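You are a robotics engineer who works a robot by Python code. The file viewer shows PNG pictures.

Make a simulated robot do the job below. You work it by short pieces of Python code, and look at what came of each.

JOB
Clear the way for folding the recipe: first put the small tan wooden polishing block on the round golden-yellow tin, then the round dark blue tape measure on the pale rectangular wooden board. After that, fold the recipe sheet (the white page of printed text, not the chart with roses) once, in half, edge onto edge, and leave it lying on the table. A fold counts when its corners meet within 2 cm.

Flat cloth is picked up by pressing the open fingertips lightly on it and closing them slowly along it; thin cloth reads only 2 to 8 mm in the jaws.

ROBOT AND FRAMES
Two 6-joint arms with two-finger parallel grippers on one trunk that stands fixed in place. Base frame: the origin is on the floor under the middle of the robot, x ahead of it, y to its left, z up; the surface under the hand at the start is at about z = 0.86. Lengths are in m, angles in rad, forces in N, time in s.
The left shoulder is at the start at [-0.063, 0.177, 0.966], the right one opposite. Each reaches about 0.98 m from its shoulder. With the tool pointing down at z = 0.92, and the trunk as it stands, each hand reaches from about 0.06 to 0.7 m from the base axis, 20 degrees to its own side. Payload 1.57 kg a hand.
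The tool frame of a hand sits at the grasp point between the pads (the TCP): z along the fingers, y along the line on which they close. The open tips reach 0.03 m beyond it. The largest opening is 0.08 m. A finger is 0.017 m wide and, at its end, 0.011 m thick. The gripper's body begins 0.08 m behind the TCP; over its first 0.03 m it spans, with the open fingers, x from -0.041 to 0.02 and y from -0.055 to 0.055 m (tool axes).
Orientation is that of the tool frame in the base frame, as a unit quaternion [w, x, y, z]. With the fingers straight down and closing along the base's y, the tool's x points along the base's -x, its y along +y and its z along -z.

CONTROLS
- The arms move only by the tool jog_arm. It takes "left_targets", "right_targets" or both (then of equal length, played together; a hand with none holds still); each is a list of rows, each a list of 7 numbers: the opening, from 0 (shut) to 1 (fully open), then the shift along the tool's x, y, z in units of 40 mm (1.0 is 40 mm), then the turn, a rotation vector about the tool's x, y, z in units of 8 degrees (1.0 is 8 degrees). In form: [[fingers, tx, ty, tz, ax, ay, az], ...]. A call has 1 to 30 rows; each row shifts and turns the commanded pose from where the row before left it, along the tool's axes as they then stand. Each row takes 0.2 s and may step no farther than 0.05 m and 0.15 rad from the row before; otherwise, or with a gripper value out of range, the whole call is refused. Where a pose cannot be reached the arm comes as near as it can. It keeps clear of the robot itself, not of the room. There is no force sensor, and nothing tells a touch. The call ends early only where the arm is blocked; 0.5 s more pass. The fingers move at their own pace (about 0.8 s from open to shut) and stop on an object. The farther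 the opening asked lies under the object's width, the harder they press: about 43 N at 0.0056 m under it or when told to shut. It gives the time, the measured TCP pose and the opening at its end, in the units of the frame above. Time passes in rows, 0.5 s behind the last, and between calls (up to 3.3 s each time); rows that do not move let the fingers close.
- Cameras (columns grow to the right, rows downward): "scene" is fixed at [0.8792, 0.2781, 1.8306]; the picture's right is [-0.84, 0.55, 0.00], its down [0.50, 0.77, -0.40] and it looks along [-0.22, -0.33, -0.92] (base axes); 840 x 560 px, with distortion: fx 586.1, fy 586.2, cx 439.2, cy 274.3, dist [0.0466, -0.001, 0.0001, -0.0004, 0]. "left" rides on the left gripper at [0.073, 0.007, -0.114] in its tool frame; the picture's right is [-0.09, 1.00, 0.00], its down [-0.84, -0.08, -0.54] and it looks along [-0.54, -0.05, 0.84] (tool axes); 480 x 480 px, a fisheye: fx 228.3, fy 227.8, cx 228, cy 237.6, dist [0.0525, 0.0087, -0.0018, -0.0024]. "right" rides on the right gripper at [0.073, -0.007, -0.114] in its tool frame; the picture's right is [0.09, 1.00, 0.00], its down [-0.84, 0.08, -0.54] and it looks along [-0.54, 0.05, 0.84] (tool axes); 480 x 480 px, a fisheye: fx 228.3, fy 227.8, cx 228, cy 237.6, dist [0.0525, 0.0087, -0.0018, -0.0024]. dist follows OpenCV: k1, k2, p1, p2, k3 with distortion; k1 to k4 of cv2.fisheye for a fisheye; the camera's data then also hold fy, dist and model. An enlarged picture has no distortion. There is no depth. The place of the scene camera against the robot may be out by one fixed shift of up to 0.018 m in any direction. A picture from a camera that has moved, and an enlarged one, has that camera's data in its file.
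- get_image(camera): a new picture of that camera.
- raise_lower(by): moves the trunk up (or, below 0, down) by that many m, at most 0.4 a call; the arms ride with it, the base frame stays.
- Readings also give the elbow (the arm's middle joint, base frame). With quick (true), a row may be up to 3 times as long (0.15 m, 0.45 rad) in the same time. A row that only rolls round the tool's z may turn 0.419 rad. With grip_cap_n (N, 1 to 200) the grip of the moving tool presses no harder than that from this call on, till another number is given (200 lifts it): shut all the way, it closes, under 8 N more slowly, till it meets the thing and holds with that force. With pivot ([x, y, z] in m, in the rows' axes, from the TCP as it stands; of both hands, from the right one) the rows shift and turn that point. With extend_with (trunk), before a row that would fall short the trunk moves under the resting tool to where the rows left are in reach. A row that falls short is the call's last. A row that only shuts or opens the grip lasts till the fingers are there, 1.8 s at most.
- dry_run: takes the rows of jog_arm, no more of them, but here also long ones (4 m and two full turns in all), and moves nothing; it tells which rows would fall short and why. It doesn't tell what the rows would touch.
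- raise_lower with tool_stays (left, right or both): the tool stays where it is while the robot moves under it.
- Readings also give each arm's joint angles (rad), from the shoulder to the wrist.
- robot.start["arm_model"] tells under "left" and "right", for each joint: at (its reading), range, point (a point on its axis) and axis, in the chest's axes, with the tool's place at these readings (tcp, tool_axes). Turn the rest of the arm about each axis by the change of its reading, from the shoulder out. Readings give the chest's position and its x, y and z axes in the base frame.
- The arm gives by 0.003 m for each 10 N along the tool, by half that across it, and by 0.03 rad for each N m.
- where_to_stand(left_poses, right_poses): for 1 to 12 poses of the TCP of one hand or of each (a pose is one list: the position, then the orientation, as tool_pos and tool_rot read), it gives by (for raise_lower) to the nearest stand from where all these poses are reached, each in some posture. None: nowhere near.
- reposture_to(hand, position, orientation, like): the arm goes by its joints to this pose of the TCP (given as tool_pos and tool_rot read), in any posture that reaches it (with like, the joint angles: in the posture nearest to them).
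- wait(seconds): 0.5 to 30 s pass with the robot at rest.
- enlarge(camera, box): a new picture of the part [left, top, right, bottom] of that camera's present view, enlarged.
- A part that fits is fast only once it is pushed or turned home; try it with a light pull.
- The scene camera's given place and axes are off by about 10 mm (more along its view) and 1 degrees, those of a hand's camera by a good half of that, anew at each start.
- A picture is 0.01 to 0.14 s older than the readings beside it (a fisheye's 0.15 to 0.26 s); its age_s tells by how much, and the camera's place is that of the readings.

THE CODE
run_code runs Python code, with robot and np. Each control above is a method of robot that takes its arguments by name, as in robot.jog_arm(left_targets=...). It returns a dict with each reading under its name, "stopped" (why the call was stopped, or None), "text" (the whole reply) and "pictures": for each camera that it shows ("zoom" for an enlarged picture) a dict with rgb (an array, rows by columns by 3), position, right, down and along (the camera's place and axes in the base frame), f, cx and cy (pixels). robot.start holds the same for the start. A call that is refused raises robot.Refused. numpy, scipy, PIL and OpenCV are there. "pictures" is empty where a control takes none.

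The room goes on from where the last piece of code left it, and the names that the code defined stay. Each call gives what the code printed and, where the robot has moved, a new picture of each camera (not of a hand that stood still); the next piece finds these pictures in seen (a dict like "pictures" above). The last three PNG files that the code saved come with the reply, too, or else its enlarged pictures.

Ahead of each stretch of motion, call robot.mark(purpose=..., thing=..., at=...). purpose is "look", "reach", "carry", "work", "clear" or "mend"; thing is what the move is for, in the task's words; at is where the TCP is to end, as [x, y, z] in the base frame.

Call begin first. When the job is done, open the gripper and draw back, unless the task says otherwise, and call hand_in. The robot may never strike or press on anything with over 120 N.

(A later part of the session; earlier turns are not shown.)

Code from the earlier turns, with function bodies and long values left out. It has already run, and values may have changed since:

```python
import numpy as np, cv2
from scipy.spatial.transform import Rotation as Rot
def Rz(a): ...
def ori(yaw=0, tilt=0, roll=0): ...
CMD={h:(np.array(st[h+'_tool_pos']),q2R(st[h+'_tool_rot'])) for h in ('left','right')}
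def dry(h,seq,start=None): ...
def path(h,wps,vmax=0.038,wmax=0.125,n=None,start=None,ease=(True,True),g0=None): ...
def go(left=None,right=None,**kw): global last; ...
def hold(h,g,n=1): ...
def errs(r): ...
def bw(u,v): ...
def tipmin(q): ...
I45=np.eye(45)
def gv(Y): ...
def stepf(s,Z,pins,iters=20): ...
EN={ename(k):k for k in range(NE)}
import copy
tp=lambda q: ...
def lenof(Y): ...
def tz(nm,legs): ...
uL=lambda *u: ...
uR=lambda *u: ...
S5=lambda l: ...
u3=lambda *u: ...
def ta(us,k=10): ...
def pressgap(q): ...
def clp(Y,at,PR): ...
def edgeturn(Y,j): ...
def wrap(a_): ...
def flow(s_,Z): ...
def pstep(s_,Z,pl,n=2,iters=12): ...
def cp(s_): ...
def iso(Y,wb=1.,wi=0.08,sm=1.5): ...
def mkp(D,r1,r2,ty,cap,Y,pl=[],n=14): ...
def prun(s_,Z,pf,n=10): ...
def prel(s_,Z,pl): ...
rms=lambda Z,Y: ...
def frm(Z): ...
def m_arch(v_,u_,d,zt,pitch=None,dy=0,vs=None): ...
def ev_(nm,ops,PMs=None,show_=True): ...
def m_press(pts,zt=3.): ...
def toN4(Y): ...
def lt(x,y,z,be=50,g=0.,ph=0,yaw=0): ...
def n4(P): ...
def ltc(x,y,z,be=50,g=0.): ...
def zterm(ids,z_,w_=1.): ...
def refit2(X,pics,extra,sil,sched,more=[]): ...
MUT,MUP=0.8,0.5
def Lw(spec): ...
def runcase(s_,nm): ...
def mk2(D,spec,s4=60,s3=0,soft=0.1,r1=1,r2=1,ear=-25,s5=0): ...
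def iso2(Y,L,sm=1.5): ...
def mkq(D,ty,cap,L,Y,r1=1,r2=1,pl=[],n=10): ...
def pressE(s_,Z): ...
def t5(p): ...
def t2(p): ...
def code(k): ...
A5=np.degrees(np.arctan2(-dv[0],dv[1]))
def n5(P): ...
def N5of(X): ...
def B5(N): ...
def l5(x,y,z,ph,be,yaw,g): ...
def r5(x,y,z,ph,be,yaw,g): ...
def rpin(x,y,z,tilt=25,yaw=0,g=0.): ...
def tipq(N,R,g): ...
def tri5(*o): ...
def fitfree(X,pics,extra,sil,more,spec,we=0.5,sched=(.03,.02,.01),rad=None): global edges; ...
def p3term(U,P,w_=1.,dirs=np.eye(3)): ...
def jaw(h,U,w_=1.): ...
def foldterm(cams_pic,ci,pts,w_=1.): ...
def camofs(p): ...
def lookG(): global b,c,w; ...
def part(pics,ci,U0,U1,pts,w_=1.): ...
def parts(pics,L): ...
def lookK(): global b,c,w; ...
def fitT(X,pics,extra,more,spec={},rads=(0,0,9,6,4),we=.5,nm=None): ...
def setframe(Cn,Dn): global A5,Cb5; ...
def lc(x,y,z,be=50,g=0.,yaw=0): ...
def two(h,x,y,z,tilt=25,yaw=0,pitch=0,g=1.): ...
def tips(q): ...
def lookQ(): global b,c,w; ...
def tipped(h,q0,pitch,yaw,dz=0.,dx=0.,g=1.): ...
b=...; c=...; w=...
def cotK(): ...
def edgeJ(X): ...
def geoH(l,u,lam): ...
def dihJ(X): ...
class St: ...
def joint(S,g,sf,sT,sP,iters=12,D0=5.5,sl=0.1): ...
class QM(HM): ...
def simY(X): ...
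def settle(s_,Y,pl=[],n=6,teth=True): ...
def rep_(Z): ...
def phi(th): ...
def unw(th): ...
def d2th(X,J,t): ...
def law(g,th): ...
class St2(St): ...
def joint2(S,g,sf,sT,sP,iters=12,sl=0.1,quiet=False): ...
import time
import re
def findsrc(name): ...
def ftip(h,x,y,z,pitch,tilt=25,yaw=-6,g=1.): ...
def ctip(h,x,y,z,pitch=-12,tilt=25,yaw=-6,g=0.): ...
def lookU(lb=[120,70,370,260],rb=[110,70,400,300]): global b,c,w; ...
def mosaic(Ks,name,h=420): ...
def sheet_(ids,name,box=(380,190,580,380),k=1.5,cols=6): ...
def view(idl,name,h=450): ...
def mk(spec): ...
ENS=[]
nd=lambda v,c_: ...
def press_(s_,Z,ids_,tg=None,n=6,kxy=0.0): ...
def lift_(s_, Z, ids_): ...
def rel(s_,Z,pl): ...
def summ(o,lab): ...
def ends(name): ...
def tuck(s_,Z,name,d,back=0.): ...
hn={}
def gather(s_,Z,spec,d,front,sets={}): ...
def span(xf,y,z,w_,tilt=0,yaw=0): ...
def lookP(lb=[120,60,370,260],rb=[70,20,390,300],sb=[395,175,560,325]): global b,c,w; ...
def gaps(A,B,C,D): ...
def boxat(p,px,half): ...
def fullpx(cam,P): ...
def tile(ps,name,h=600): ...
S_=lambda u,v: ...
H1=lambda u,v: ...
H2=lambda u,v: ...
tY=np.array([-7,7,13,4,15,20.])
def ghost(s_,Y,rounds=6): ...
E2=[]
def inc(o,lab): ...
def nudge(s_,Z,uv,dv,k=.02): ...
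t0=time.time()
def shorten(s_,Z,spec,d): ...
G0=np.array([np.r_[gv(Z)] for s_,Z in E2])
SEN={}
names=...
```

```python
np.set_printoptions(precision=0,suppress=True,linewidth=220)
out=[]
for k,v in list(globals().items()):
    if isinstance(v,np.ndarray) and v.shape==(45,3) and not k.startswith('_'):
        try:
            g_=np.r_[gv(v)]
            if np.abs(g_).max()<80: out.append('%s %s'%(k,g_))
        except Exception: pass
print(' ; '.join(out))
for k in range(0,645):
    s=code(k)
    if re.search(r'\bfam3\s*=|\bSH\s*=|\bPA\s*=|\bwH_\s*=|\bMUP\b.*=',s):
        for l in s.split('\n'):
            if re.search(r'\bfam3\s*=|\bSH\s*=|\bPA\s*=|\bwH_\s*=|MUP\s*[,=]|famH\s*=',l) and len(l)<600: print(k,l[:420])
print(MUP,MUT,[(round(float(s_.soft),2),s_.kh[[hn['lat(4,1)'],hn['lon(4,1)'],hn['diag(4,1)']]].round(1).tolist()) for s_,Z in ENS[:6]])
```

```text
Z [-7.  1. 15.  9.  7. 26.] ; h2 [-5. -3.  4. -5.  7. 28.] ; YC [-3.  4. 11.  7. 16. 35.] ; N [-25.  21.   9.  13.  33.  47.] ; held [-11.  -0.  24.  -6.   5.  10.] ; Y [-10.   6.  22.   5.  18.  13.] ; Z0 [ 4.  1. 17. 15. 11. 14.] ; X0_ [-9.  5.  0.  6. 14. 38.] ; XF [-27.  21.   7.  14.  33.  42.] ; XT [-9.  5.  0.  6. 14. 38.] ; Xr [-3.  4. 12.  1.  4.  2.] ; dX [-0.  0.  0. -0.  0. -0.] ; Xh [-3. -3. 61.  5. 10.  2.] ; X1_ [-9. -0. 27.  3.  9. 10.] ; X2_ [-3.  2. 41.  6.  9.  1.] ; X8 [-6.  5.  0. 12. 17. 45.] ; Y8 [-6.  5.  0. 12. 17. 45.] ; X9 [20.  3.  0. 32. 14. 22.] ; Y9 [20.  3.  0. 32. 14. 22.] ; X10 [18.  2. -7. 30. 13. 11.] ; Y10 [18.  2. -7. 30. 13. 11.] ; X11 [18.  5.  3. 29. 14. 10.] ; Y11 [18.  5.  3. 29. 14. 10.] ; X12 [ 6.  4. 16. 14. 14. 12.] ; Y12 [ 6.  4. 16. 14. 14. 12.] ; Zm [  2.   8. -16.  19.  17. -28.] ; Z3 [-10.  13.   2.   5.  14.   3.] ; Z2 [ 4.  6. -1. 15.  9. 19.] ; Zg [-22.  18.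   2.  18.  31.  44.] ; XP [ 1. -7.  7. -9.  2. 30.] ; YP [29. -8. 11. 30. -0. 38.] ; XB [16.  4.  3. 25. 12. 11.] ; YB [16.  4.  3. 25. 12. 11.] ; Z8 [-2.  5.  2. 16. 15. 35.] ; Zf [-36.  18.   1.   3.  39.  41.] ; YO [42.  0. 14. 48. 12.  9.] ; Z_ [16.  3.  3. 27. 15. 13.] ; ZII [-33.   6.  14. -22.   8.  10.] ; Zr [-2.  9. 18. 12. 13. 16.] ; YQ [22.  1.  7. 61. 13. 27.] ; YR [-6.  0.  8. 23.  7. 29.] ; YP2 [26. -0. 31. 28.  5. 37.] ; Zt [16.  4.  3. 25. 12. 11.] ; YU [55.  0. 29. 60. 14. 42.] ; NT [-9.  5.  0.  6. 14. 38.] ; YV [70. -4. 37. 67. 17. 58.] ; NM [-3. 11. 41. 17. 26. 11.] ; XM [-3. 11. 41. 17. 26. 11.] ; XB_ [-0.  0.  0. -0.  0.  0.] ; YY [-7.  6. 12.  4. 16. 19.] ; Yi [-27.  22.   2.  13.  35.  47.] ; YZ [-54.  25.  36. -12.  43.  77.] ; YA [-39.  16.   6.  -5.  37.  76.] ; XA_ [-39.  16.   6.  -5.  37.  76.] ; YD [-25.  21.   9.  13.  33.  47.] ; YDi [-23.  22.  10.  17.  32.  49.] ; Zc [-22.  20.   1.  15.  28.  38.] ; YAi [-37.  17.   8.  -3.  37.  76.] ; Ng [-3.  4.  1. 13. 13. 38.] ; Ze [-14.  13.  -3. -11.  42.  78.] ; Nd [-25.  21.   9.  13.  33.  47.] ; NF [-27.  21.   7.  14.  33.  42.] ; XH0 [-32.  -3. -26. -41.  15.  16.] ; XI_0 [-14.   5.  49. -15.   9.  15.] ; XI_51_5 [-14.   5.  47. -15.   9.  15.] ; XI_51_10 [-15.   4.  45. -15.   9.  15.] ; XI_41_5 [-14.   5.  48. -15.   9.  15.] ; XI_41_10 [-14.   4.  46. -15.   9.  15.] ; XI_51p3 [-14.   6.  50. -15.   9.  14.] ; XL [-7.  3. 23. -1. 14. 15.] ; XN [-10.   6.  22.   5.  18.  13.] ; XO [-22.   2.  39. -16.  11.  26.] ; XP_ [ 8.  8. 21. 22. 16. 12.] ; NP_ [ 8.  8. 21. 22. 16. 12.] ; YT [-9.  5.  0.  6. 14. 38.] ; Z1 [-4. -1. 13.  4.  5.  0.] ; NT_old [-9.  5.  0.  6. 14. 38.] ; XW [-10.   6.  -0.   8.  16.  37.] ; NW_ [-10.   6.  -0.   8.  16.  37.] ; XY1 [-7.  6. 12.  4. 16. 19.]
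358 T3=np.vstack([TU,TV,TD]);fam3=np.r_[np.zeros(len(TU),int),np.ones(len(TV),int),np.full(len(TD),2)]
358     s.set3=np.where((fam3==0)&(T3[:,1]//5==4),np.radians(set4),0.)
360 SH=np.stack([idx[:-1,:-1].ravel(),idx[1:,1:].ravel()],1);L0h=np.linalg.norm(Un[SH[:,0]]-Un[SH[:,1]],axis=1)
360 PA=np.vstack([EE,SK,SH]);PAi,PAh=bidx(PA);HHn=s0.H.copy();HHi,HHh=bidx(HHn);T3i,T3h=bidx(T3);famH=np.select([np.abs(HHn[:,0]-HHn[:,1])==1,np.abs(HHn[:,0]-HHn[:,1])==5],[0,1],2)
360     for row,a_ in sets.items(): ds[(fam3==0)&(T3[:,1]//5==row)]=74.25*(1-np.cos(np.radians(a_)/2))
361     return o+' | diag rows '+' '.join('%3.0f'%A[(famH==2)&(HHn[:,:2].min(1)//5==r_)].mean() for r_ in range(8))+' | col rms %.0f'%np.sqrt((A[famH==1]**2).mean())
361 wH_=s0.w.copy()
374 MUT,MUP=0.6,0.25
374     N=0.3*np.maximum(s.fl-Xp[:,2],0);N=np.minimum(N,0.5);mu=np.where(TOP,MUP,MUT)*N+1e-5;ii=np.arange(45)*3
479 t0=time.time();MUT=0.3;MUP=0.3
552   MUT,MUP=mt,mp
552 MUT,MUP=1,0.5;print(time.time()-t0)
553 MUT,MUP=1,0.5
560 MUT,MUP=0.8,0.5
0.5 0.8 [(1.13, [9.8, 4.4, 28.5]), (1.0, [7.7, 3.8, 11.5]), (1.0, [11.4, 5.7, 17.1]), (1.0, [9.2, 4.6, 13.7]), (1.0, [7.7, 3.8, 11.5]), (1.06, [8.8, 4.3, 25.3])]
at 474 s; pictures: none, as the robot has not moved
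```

```python
np.set_printoptions(precision=1,suppress=True,linewidth=220)
print(tips((*CMD['left'],1.)),tips((*CMD['right'],1.)))
def lside(x,y,z,tilt=10,yaw=0,g=0.):
    """left shut tips, closing along x; (x,y,z): middle of the tips' inboard edge"""
    R=ori(A5+yaw-90,tilt);return (B5(np.array([x,y,z],float))/1000-R@np.array([-0.0085,0,0.03]),R,g)
gR=24/80
wr=[two('right',-85,-222,72,24,0,0,0.65),two('right',-78,-238,40,33,0,0,gR),two('right',-76,-222,12,35,0,0,gR),two('right',-76,-204,5,35,0,0,gR),two('right',-76,-201.5,-1.5,35,0,0,gR)]
sr=path('right',wr,vmax=0.014,wmax=0.10)
wl=[lside(-70,0,78,20,14,0.45),lside(-42,16,46,12,6,0),lside(-40,14,17,10,4,0)]
sl=path('left',wl,n=len(sr))
print(len(sr),dry('right',sr)['text'],dry('left',sl)['text'],min(pressgap(q) for q in sr),[round((tipmin(q)-0.861)*1000) for q in sr],[round((tipmin(q)-0.861)*1000) for q in sl])
for q in sr[::2]: print([n5(q[0]+q[1]@[x_,0,0.03]).round(0) for x_ in (-0.0085,0.0085)],round(q[2],2))
for q in sl[::2]: print([t_.round(0) for t_ in tips(q)],round(q[2],2))
```

```text
[array([-138.9,  -57. ,   84. ]), array([-56.8, -19. ,  74.5])] [array([ -55.8, -166.4,   73. ]), array([-146.7, -171.9,   73. ])]
14 every row is in reach left hand would fall short: row 7, 8, 9, 10 (row 7: the arm is stretched; short by 0.005 m and 0.017 rad; the last pose is in reach with the trunk moved by 0.05 m; with extend_with the robot looks for a place from which the rows are in reach) 0.054406094628694945 [73, 73, 73, 73, 72, 67, 56, 43, 30, 18, 10, 7, 2, -2] [74, 75, 75, 75, 74, 73, 70, 65, 57, 48, 36, 25, 18, 14]
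[array([-101., -157.,   78.]), array([-100., -174.,   73.])] 0.98
[array([ -94., -179.,   79.]), array([ -94., -195.,   73.])] 0.86
[array([ -86., -204.,   79.]), array([ -86., -219.,   72.])] 0.67
[array([ -80., -220.,   64.]), array([ -80., -235.,   56.])] 0.44
[array([ -78., -221.,   39.]), array([ -78., -235.,   30.])] 0.3
[array([ -76., -203.,   20.]), array([ -76., -217.,   10.])] 0.3
[array([ -76., -188.,   12.]), array([ -76., -202.,    2.])] 0.3
[array([-137.,  -51.,   83.]), array([-57., -15.,  75.])] 0.96
[array([-127.,  -26.,   80.]), array([-57.,   1.,  76.])] 0.79
[array([-111.,   -2.,   76.]), array([-55.,  15.,  74.])] 0.59
[array([-90.,  13.,  70.]), array([-49.,  23.,  71.])] 0.39
[array([-64.,  26.,  57.]), array([-39.,  30.,  57.])] 0.17
[array([-49.,  32.,  36.]), array([-38.,  33.,  36.])] 0.0
[array([-47.,  31.,  18.]), array([-36.,  31.,  18.])] 0.0
at 474 s; pictures: scene
```

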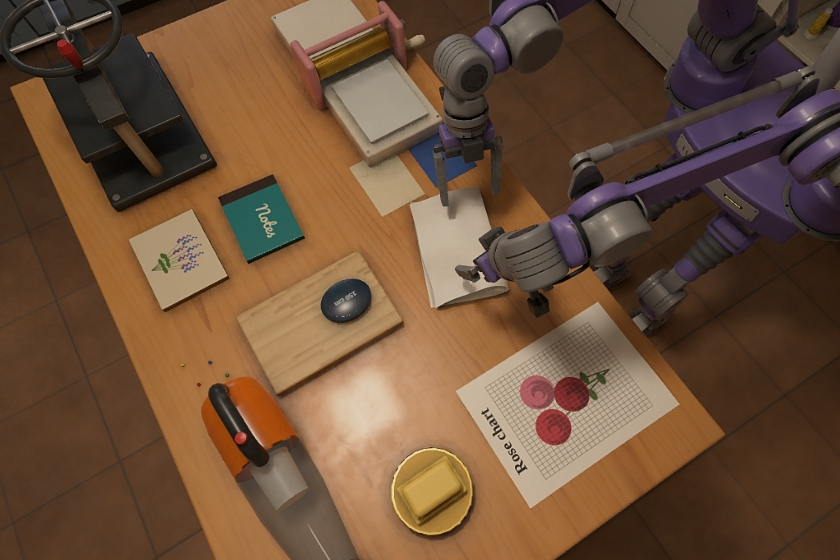

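```python
def lside(x,y,z,tilt=10,yaw=0,g=0.,pitch=-14):
    R=ori(A5+yaw-90,tilt);R=Rot.from_rotvec(Rz(A5+yaw)@np.array([0,1.,0])*np.radians(pitch)).as_matrix()@R
    return (B5(np.array([x,y,z],float))/1000-R@np.array([-0.0085,0,0.03]),R,g)
wl=[lside(-70,0,78,22,16,0.45,-5),lside(-42,16,48,16,8,0,-13),lside(-40,14,20,14,6,0)]
sl=path('left',wl,n=len(sr))
test=path('left',[lside(-30,-16,20,14,6)],n=5,start=sl[-1][:2],g0=0)
tl=dry('left',sl+test)['text'];print(tl,[round((tipmin(q)-0.861)*1000) for q in sl])
if tl.startswith('every'):
    robot.mark(purpose='mend',thing='recipe sheet',at=[float(v) for v in sl[-1][0]])
    r=go(left=sl,right=sr);errs(r)
    lookP(lb=[90,110,350,330],rb=[70,100,380,330])
```

```text
every row is in reach [75, 76, 76, 76, 73, 70, 67, 62, 55, 47, 36, 24, 17, 13]
left [0.7 0.  0.9] err mm [-1.1 -0.5  0.3] rot deg [-0.1  0.1 -0.2] w 0.0
right [ 0.6 -0.2  0.9] err mm [0.8 0.2 1.5] rot deg [-0.1  0.1 -0.1] w 0.0238
stopped: None clock 477.1 chest [-0.0922, 0.0011, 0.9705]
left [-1.1 -0.5  0.3] [-2.2  1.5 -3.9] 0.0
right [0.8 0.2 1.5] [-1.1  1.9 -1.5] 0.0238
at 477 s; pictures: scene, right, left, c.png, l.png, r.png
```

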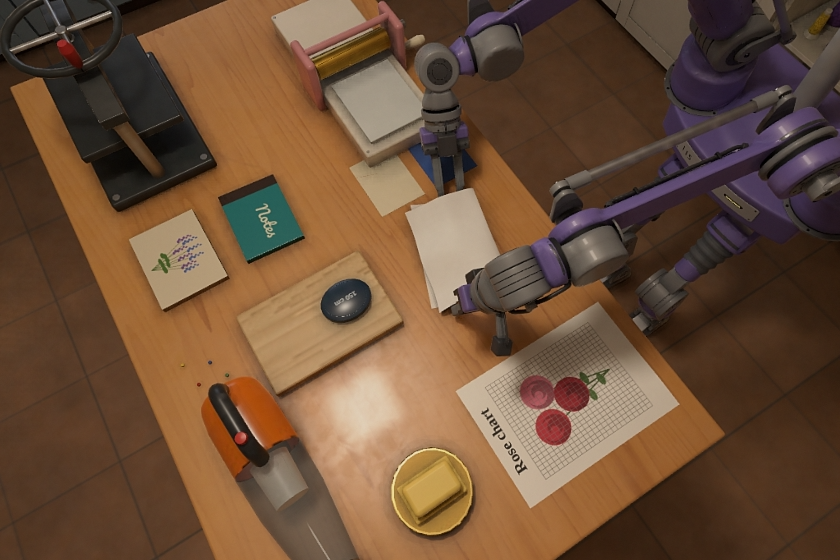

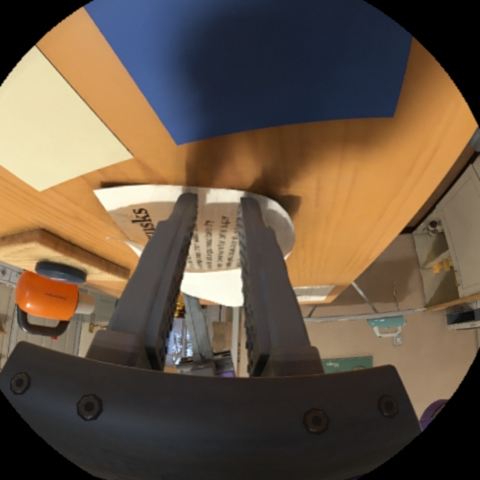

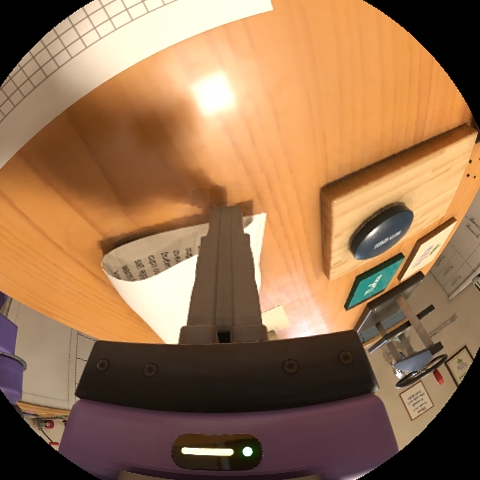

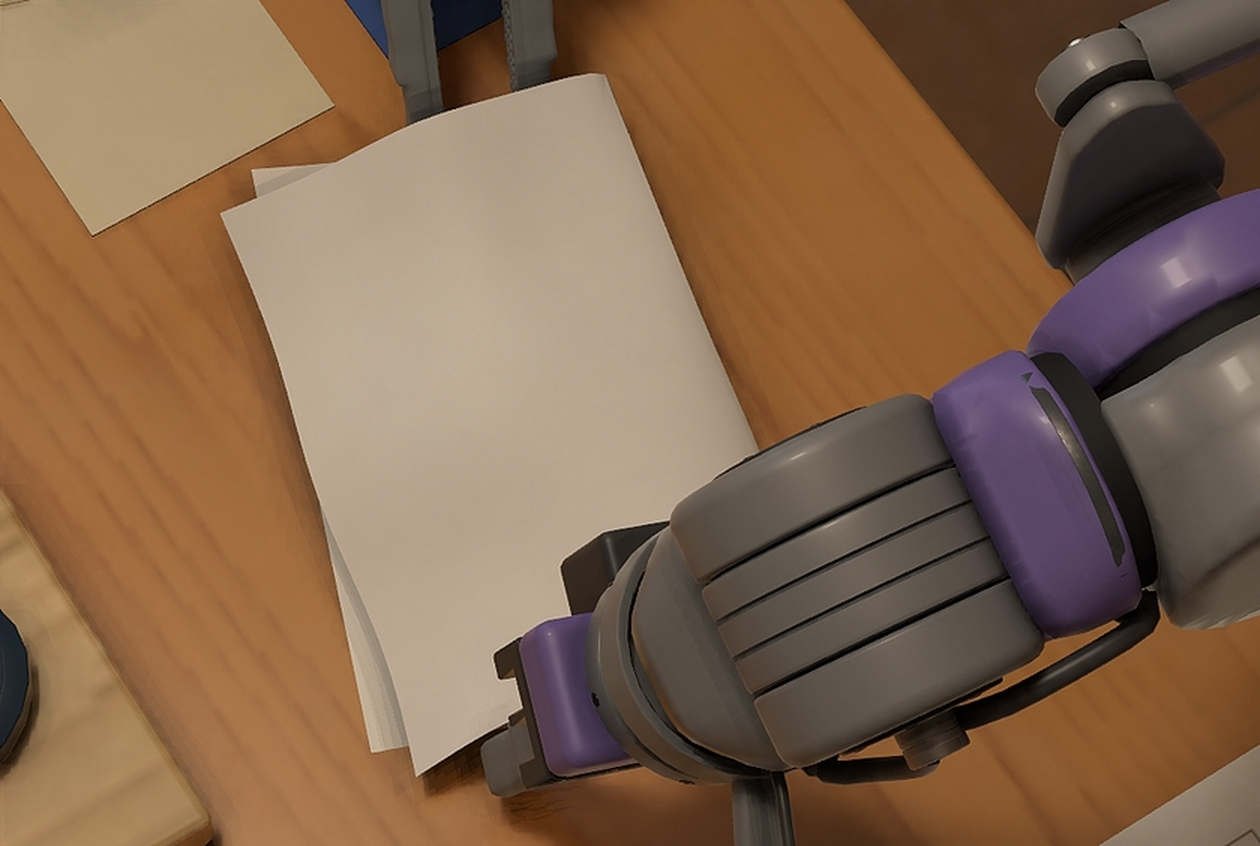

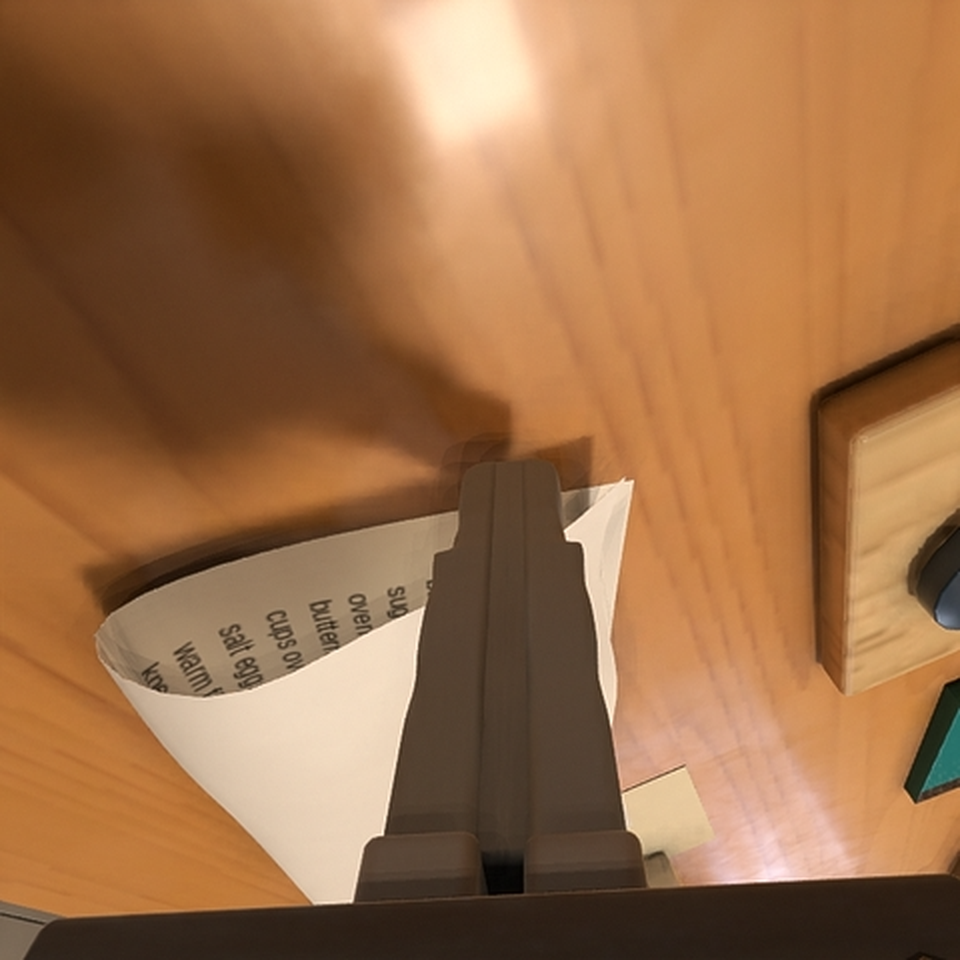

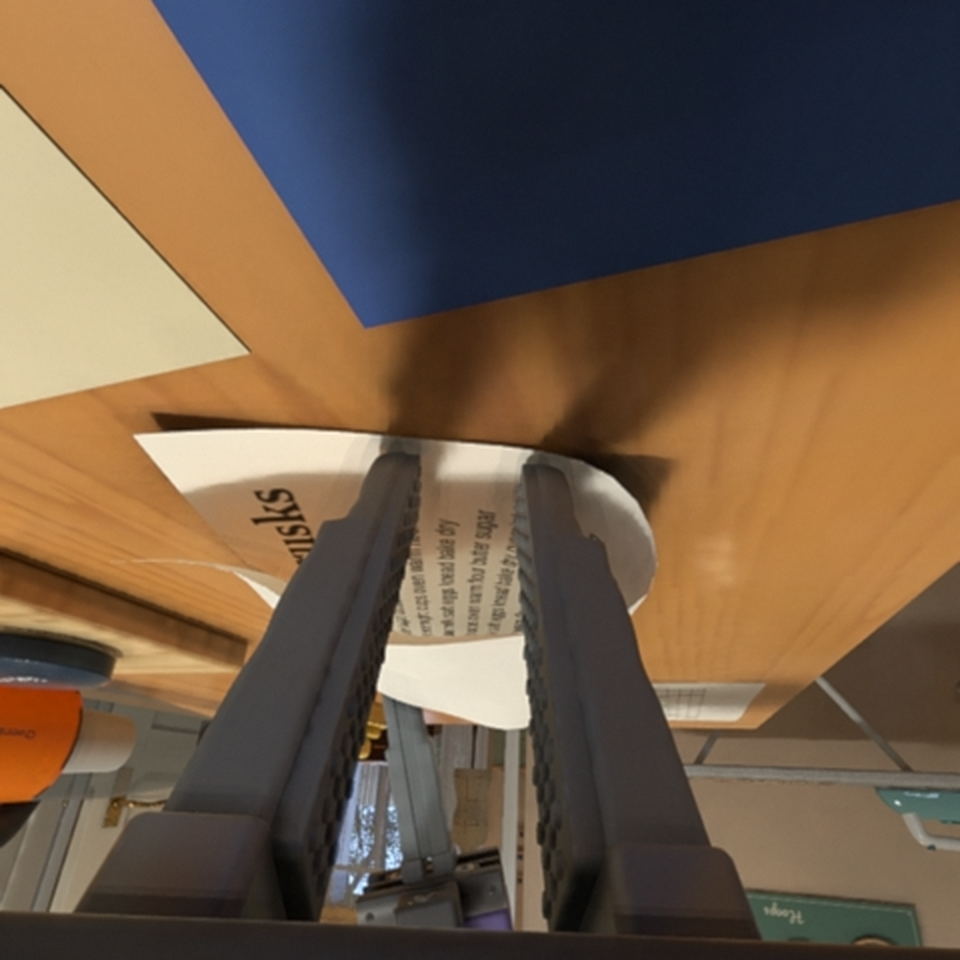

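```python
KZ0=(c,b,w)
print('A',tri5((c,*t5((220,214))),(b,*t2((113,562)))),'D',tri5((c,*t5((252,169))),(b,*t2((133,434)))),'B',tri5((c,*t5((416,778))),(w,*t2((624,479)))),'C',tri5((c,*t5((371,752))),(w,*t2((634,481)))))
sl=path('left',[lside(-38,4,20,14,6),lside(-30,-16,20,14,6)],n=10)
robot.mark(purpose='mend',thing='recipe sheet',at=[float(v) for v in sl[-1][0]])
r=go(left=sl);errs(r)
lookP(lb=[90,110,350,330],rb=[70,130,380,330])
```

```text
A (array([  14.2, -180.2,   27.2]), array([0.2, 0.2])) D (array([   0.6, -207.3,    6.3]), array([0.8, 0.8])) B (array([-12.1,  16.6,  14.3]), array([0.7, 0.7])) C (array([-0.9,  0.2, -1.9]), array([0.2, 0.2]))
left [ 0.7 -0.   0.9] err mm [-1.  -1.2 -1.4] rot deg [-0.1  0.1 -0.2] w 0.0
right [ 0.6 -0.2  0.9] err mm [0.7 0.2 1.5] rot deg [ 0.1  0.1 -0. ] w 0.0238
stopped: None clock 479.7 chest [-0.0923, 0.001, 0.9705]
left [-1.  -1.2 -1.4] [-2.2  1.5 -3.9] 0.0
right [0.7 0.2 1.5] [ 1.8  0.9 -0.2] 0.0238
at 480 s; pictures: scene, left, c.png, l.png, r.png
```

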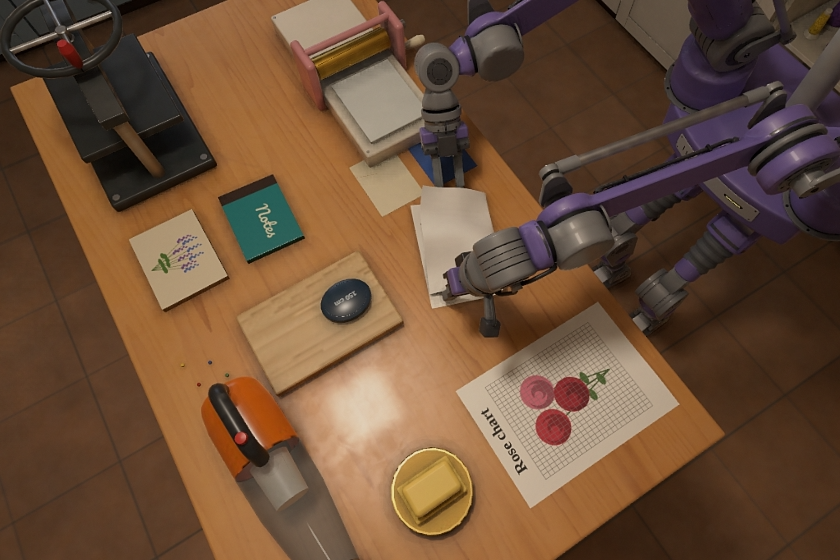

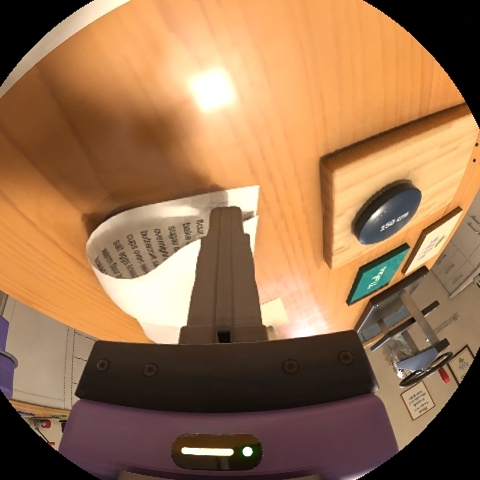

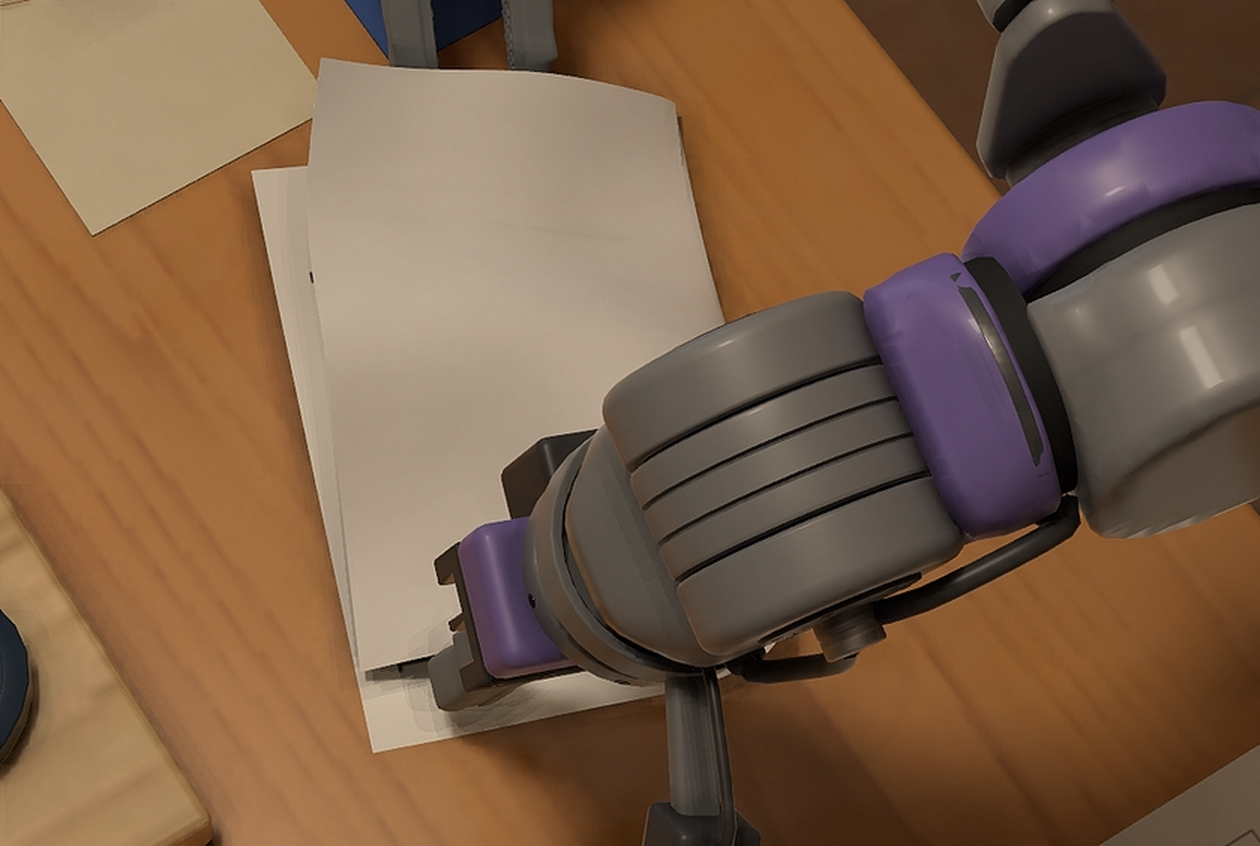

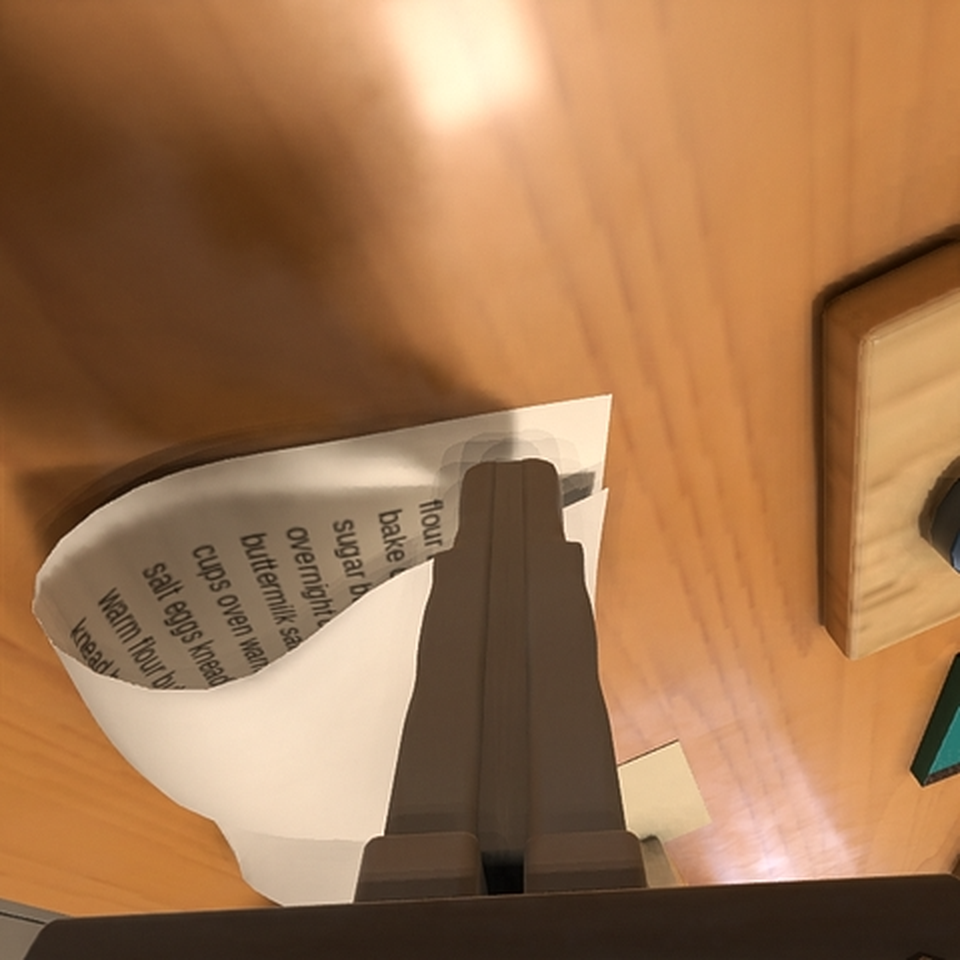

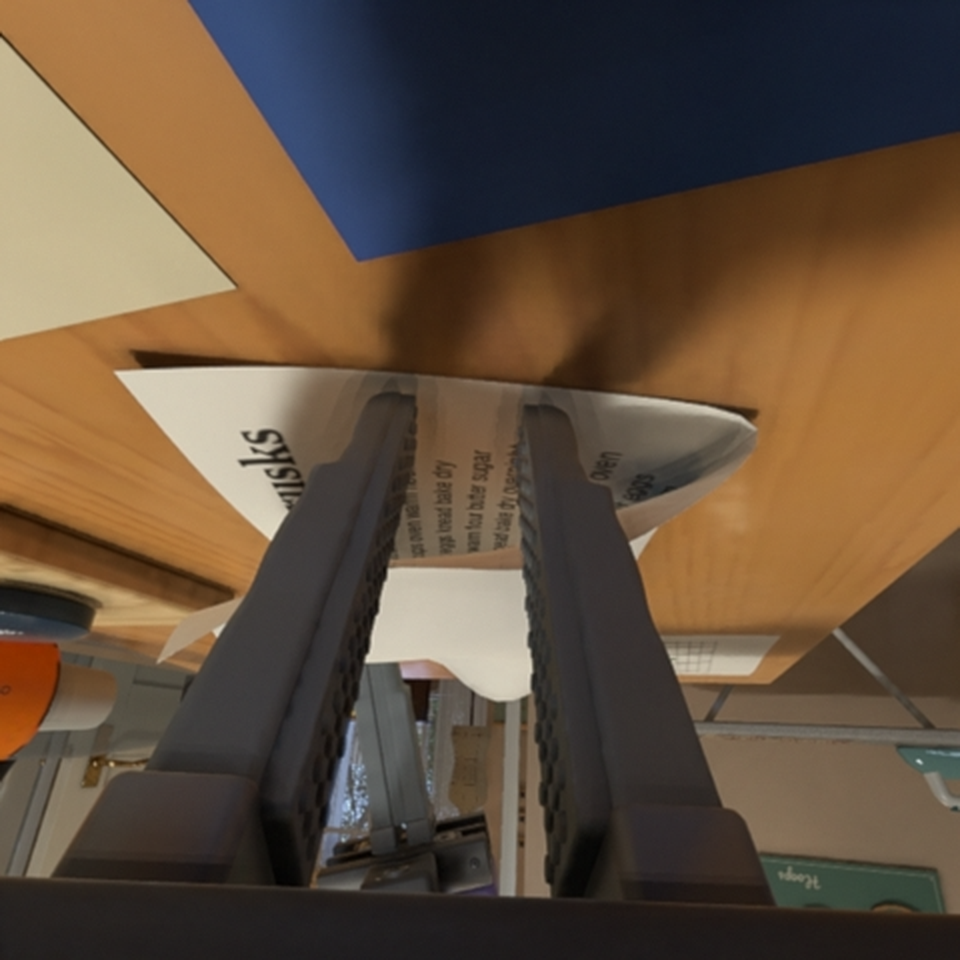

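```python
KZ1=(c,b,w)
sl=path('left',[lside(-33,-3,20,14,6)],n=7)
sr=hold('right',gR,5)+path('right',[two('right',-76,-203,3,35,0,0,gR),two('right',-76,-222,11,35,0,0,gR),two('right',-74,-240,34,32,0,0,0.45),two('right',-66,-232,62,26,0,0,0.8)],n=15,g0=gR)
sl+=[sl[-1]]*2;sl+=path('left',[lside(-36,14,22,16,6),lside(-52,30,46,24,8,0.5,-8)],n=11,start=sl[-1][:2],g0=0)
print(dry('left',sl)['text'],dry('right',sr)['text'],min(pressgap(q) for q in sr))
robot.mark(purpose='clear',thing='recipe sheet',at=[float(v) for v in sr[-1][0]])
r=go(left=sl,right=sr);errs(r)
lookP(lb=[110,150,350,340],rb=[70,150,350,350])
```

```text
every row is in reach every row is in reach 0.05169735465740555
left [0.7 0.  0.9] err mm [-0.8 -1.6 -0.9] rot deg [ 0.2  0.2 -0.6] w 0.04
right [ 0.6 -0.2  1. ] err mm [ 1.8 -0.1  0. ] rot deg [0.1 0.3 0. ] w 0.0635
stopped: None clock 484.7 chest [-0.0921, 0.001, 0.9705]
left [-0.8 -1.6 -0.9] [  4.3   3.7 -10.2] 0.04
right [ 1.8 -0.1  0. ] [2.7 5.7 0.2] 0.0635
at 485 s; pictures: scene, right, left, c.png, l.png, r.png
```

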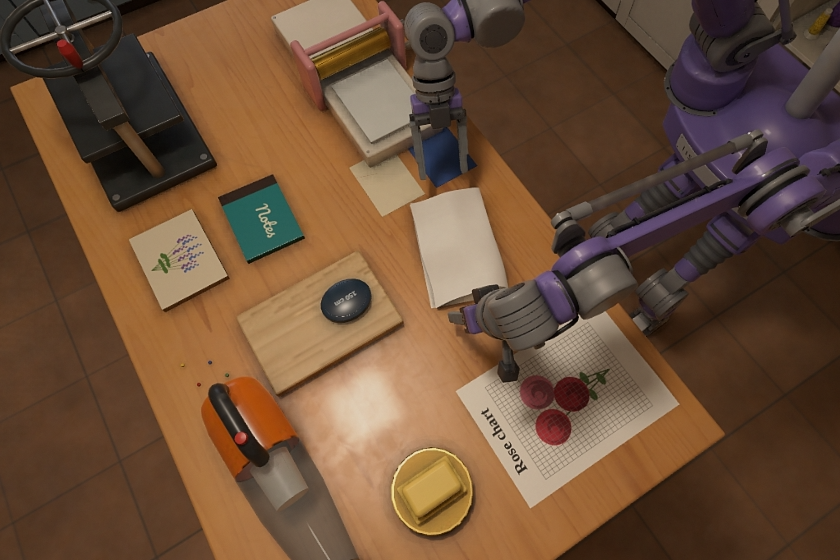

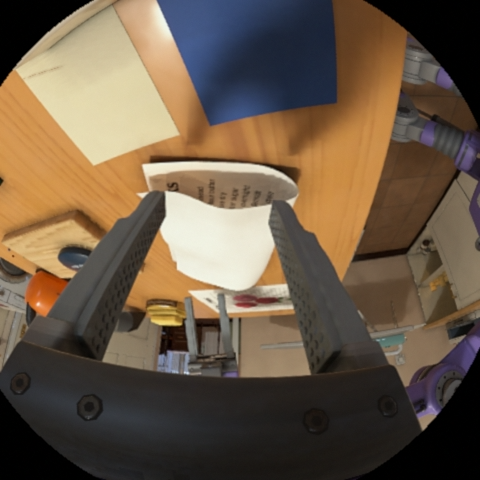

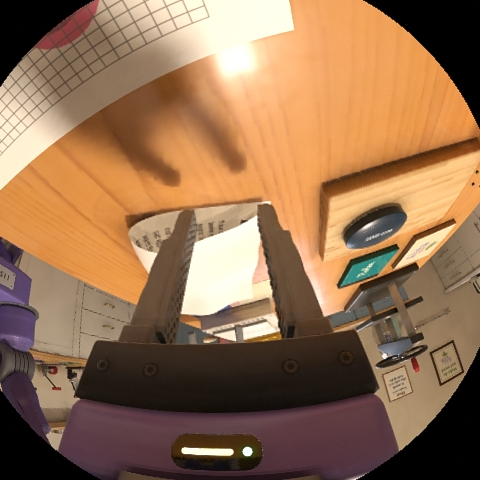

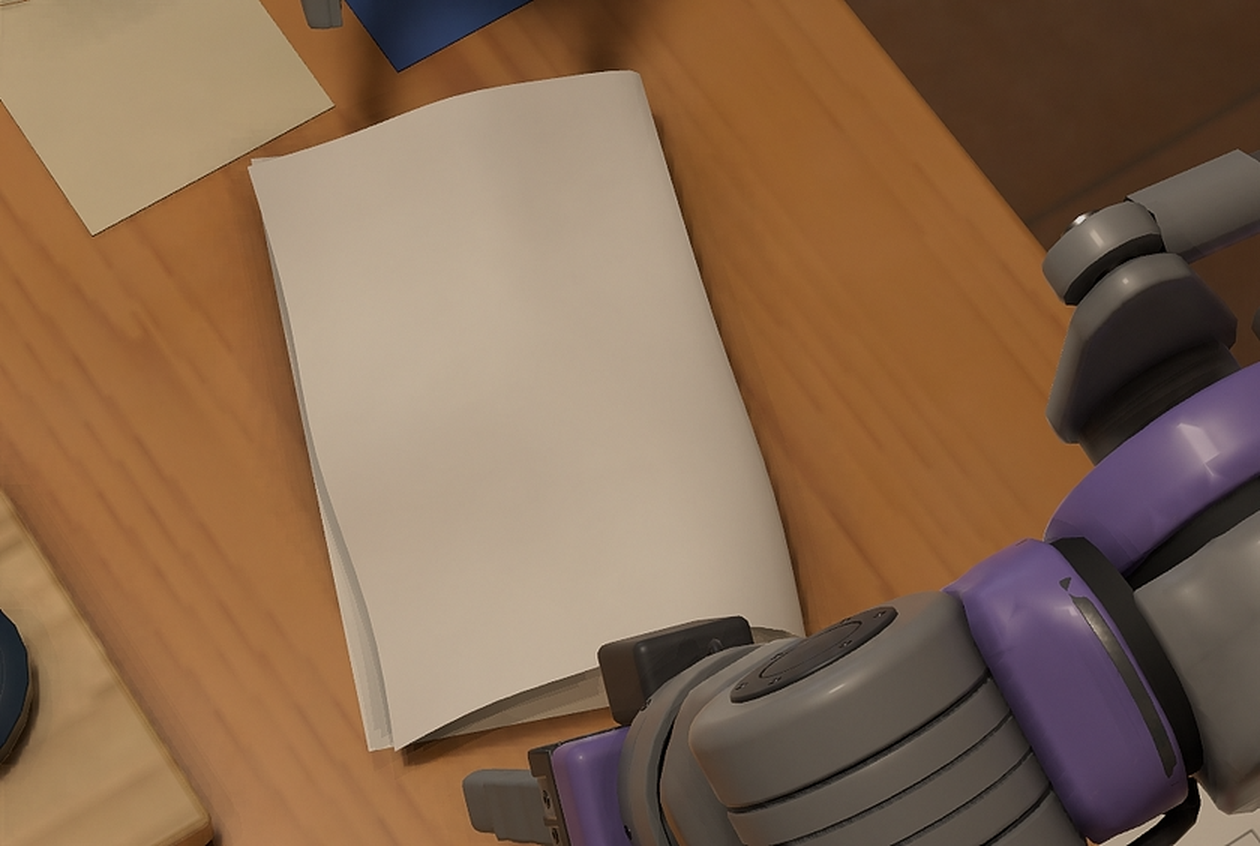

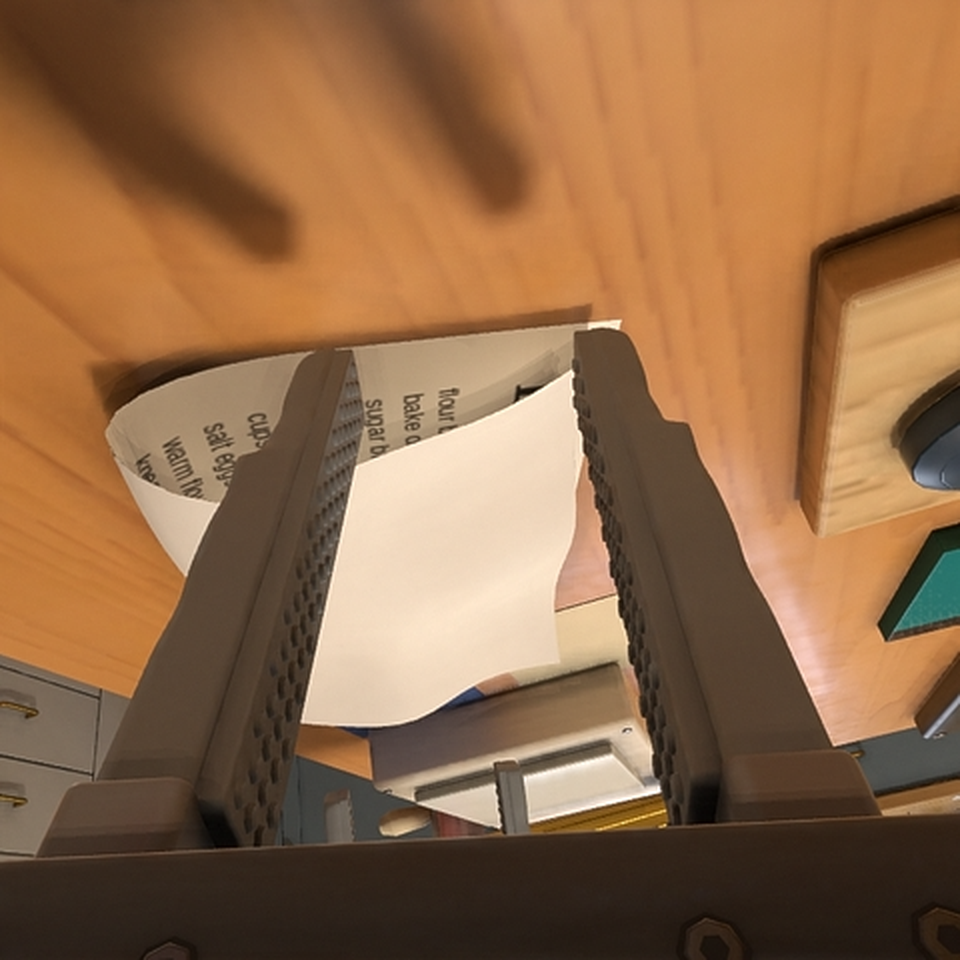

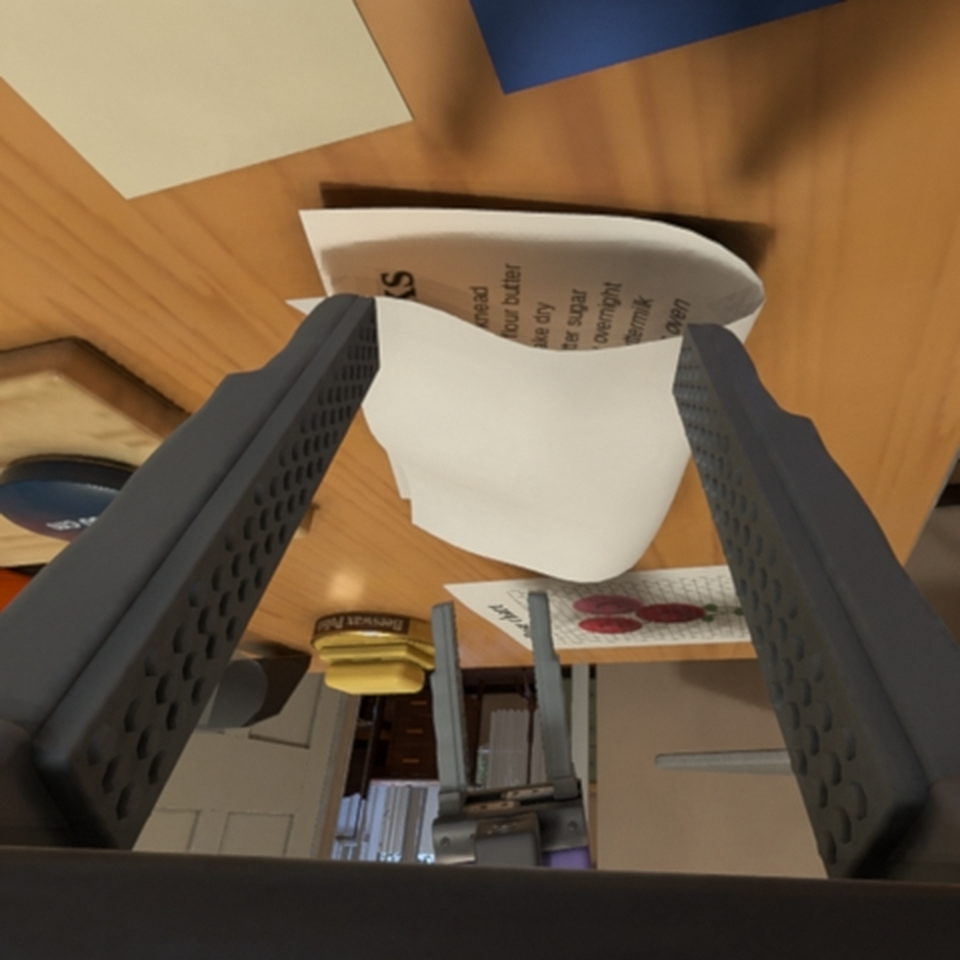

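```python
KY2=(c,b,w)
A_=tri5((c,*t5((247,167))),(b,*t2((286,301))),(w,*t2((558,663))));A2_=tri5((c,*t5((247,167))),(b,*t2((286,301))));D_=tri5((c,*t5((251,159))),(b,*t2((300,210))));B_=tri5((c,*t5((396,750))),(b,*t2((412,521))));C_=tri5((c,*t5((369,751))),(b,*t2((401,497))));C2_=tri5((c,*t5((369,751))),(w,*t2((622,320))))
print(A_,A2_,D_,B_,C_,C2_,sep='\n');gaps(A2_[0],B_[0],C_[0],D_[0])
```

```text
(array([   3.2, -193.2,   31.6]), array([0.5, 0.7, 0.2]))
(array([   3.3, -193.2,   31.7]), array([0.6, 0.6]))
(array([   0.5, -207.8,   11.6]), array([0.7, 0.7]))
(array([-6.8,  5.3,  9.8]), array([0.9, 0.9]))
(array([ 0.6, -0.2, -1.9]), array([0.8, 0.8]))
(array([0.2, 1. , 0.4]), array([0.4, 0.4]))
B-C [-7.4  5.5 11.7] 14.9 | A-D [ 2.9 14.6 20.1] 25.0
at 485 s; pictures: none, as the robot has not moved
```

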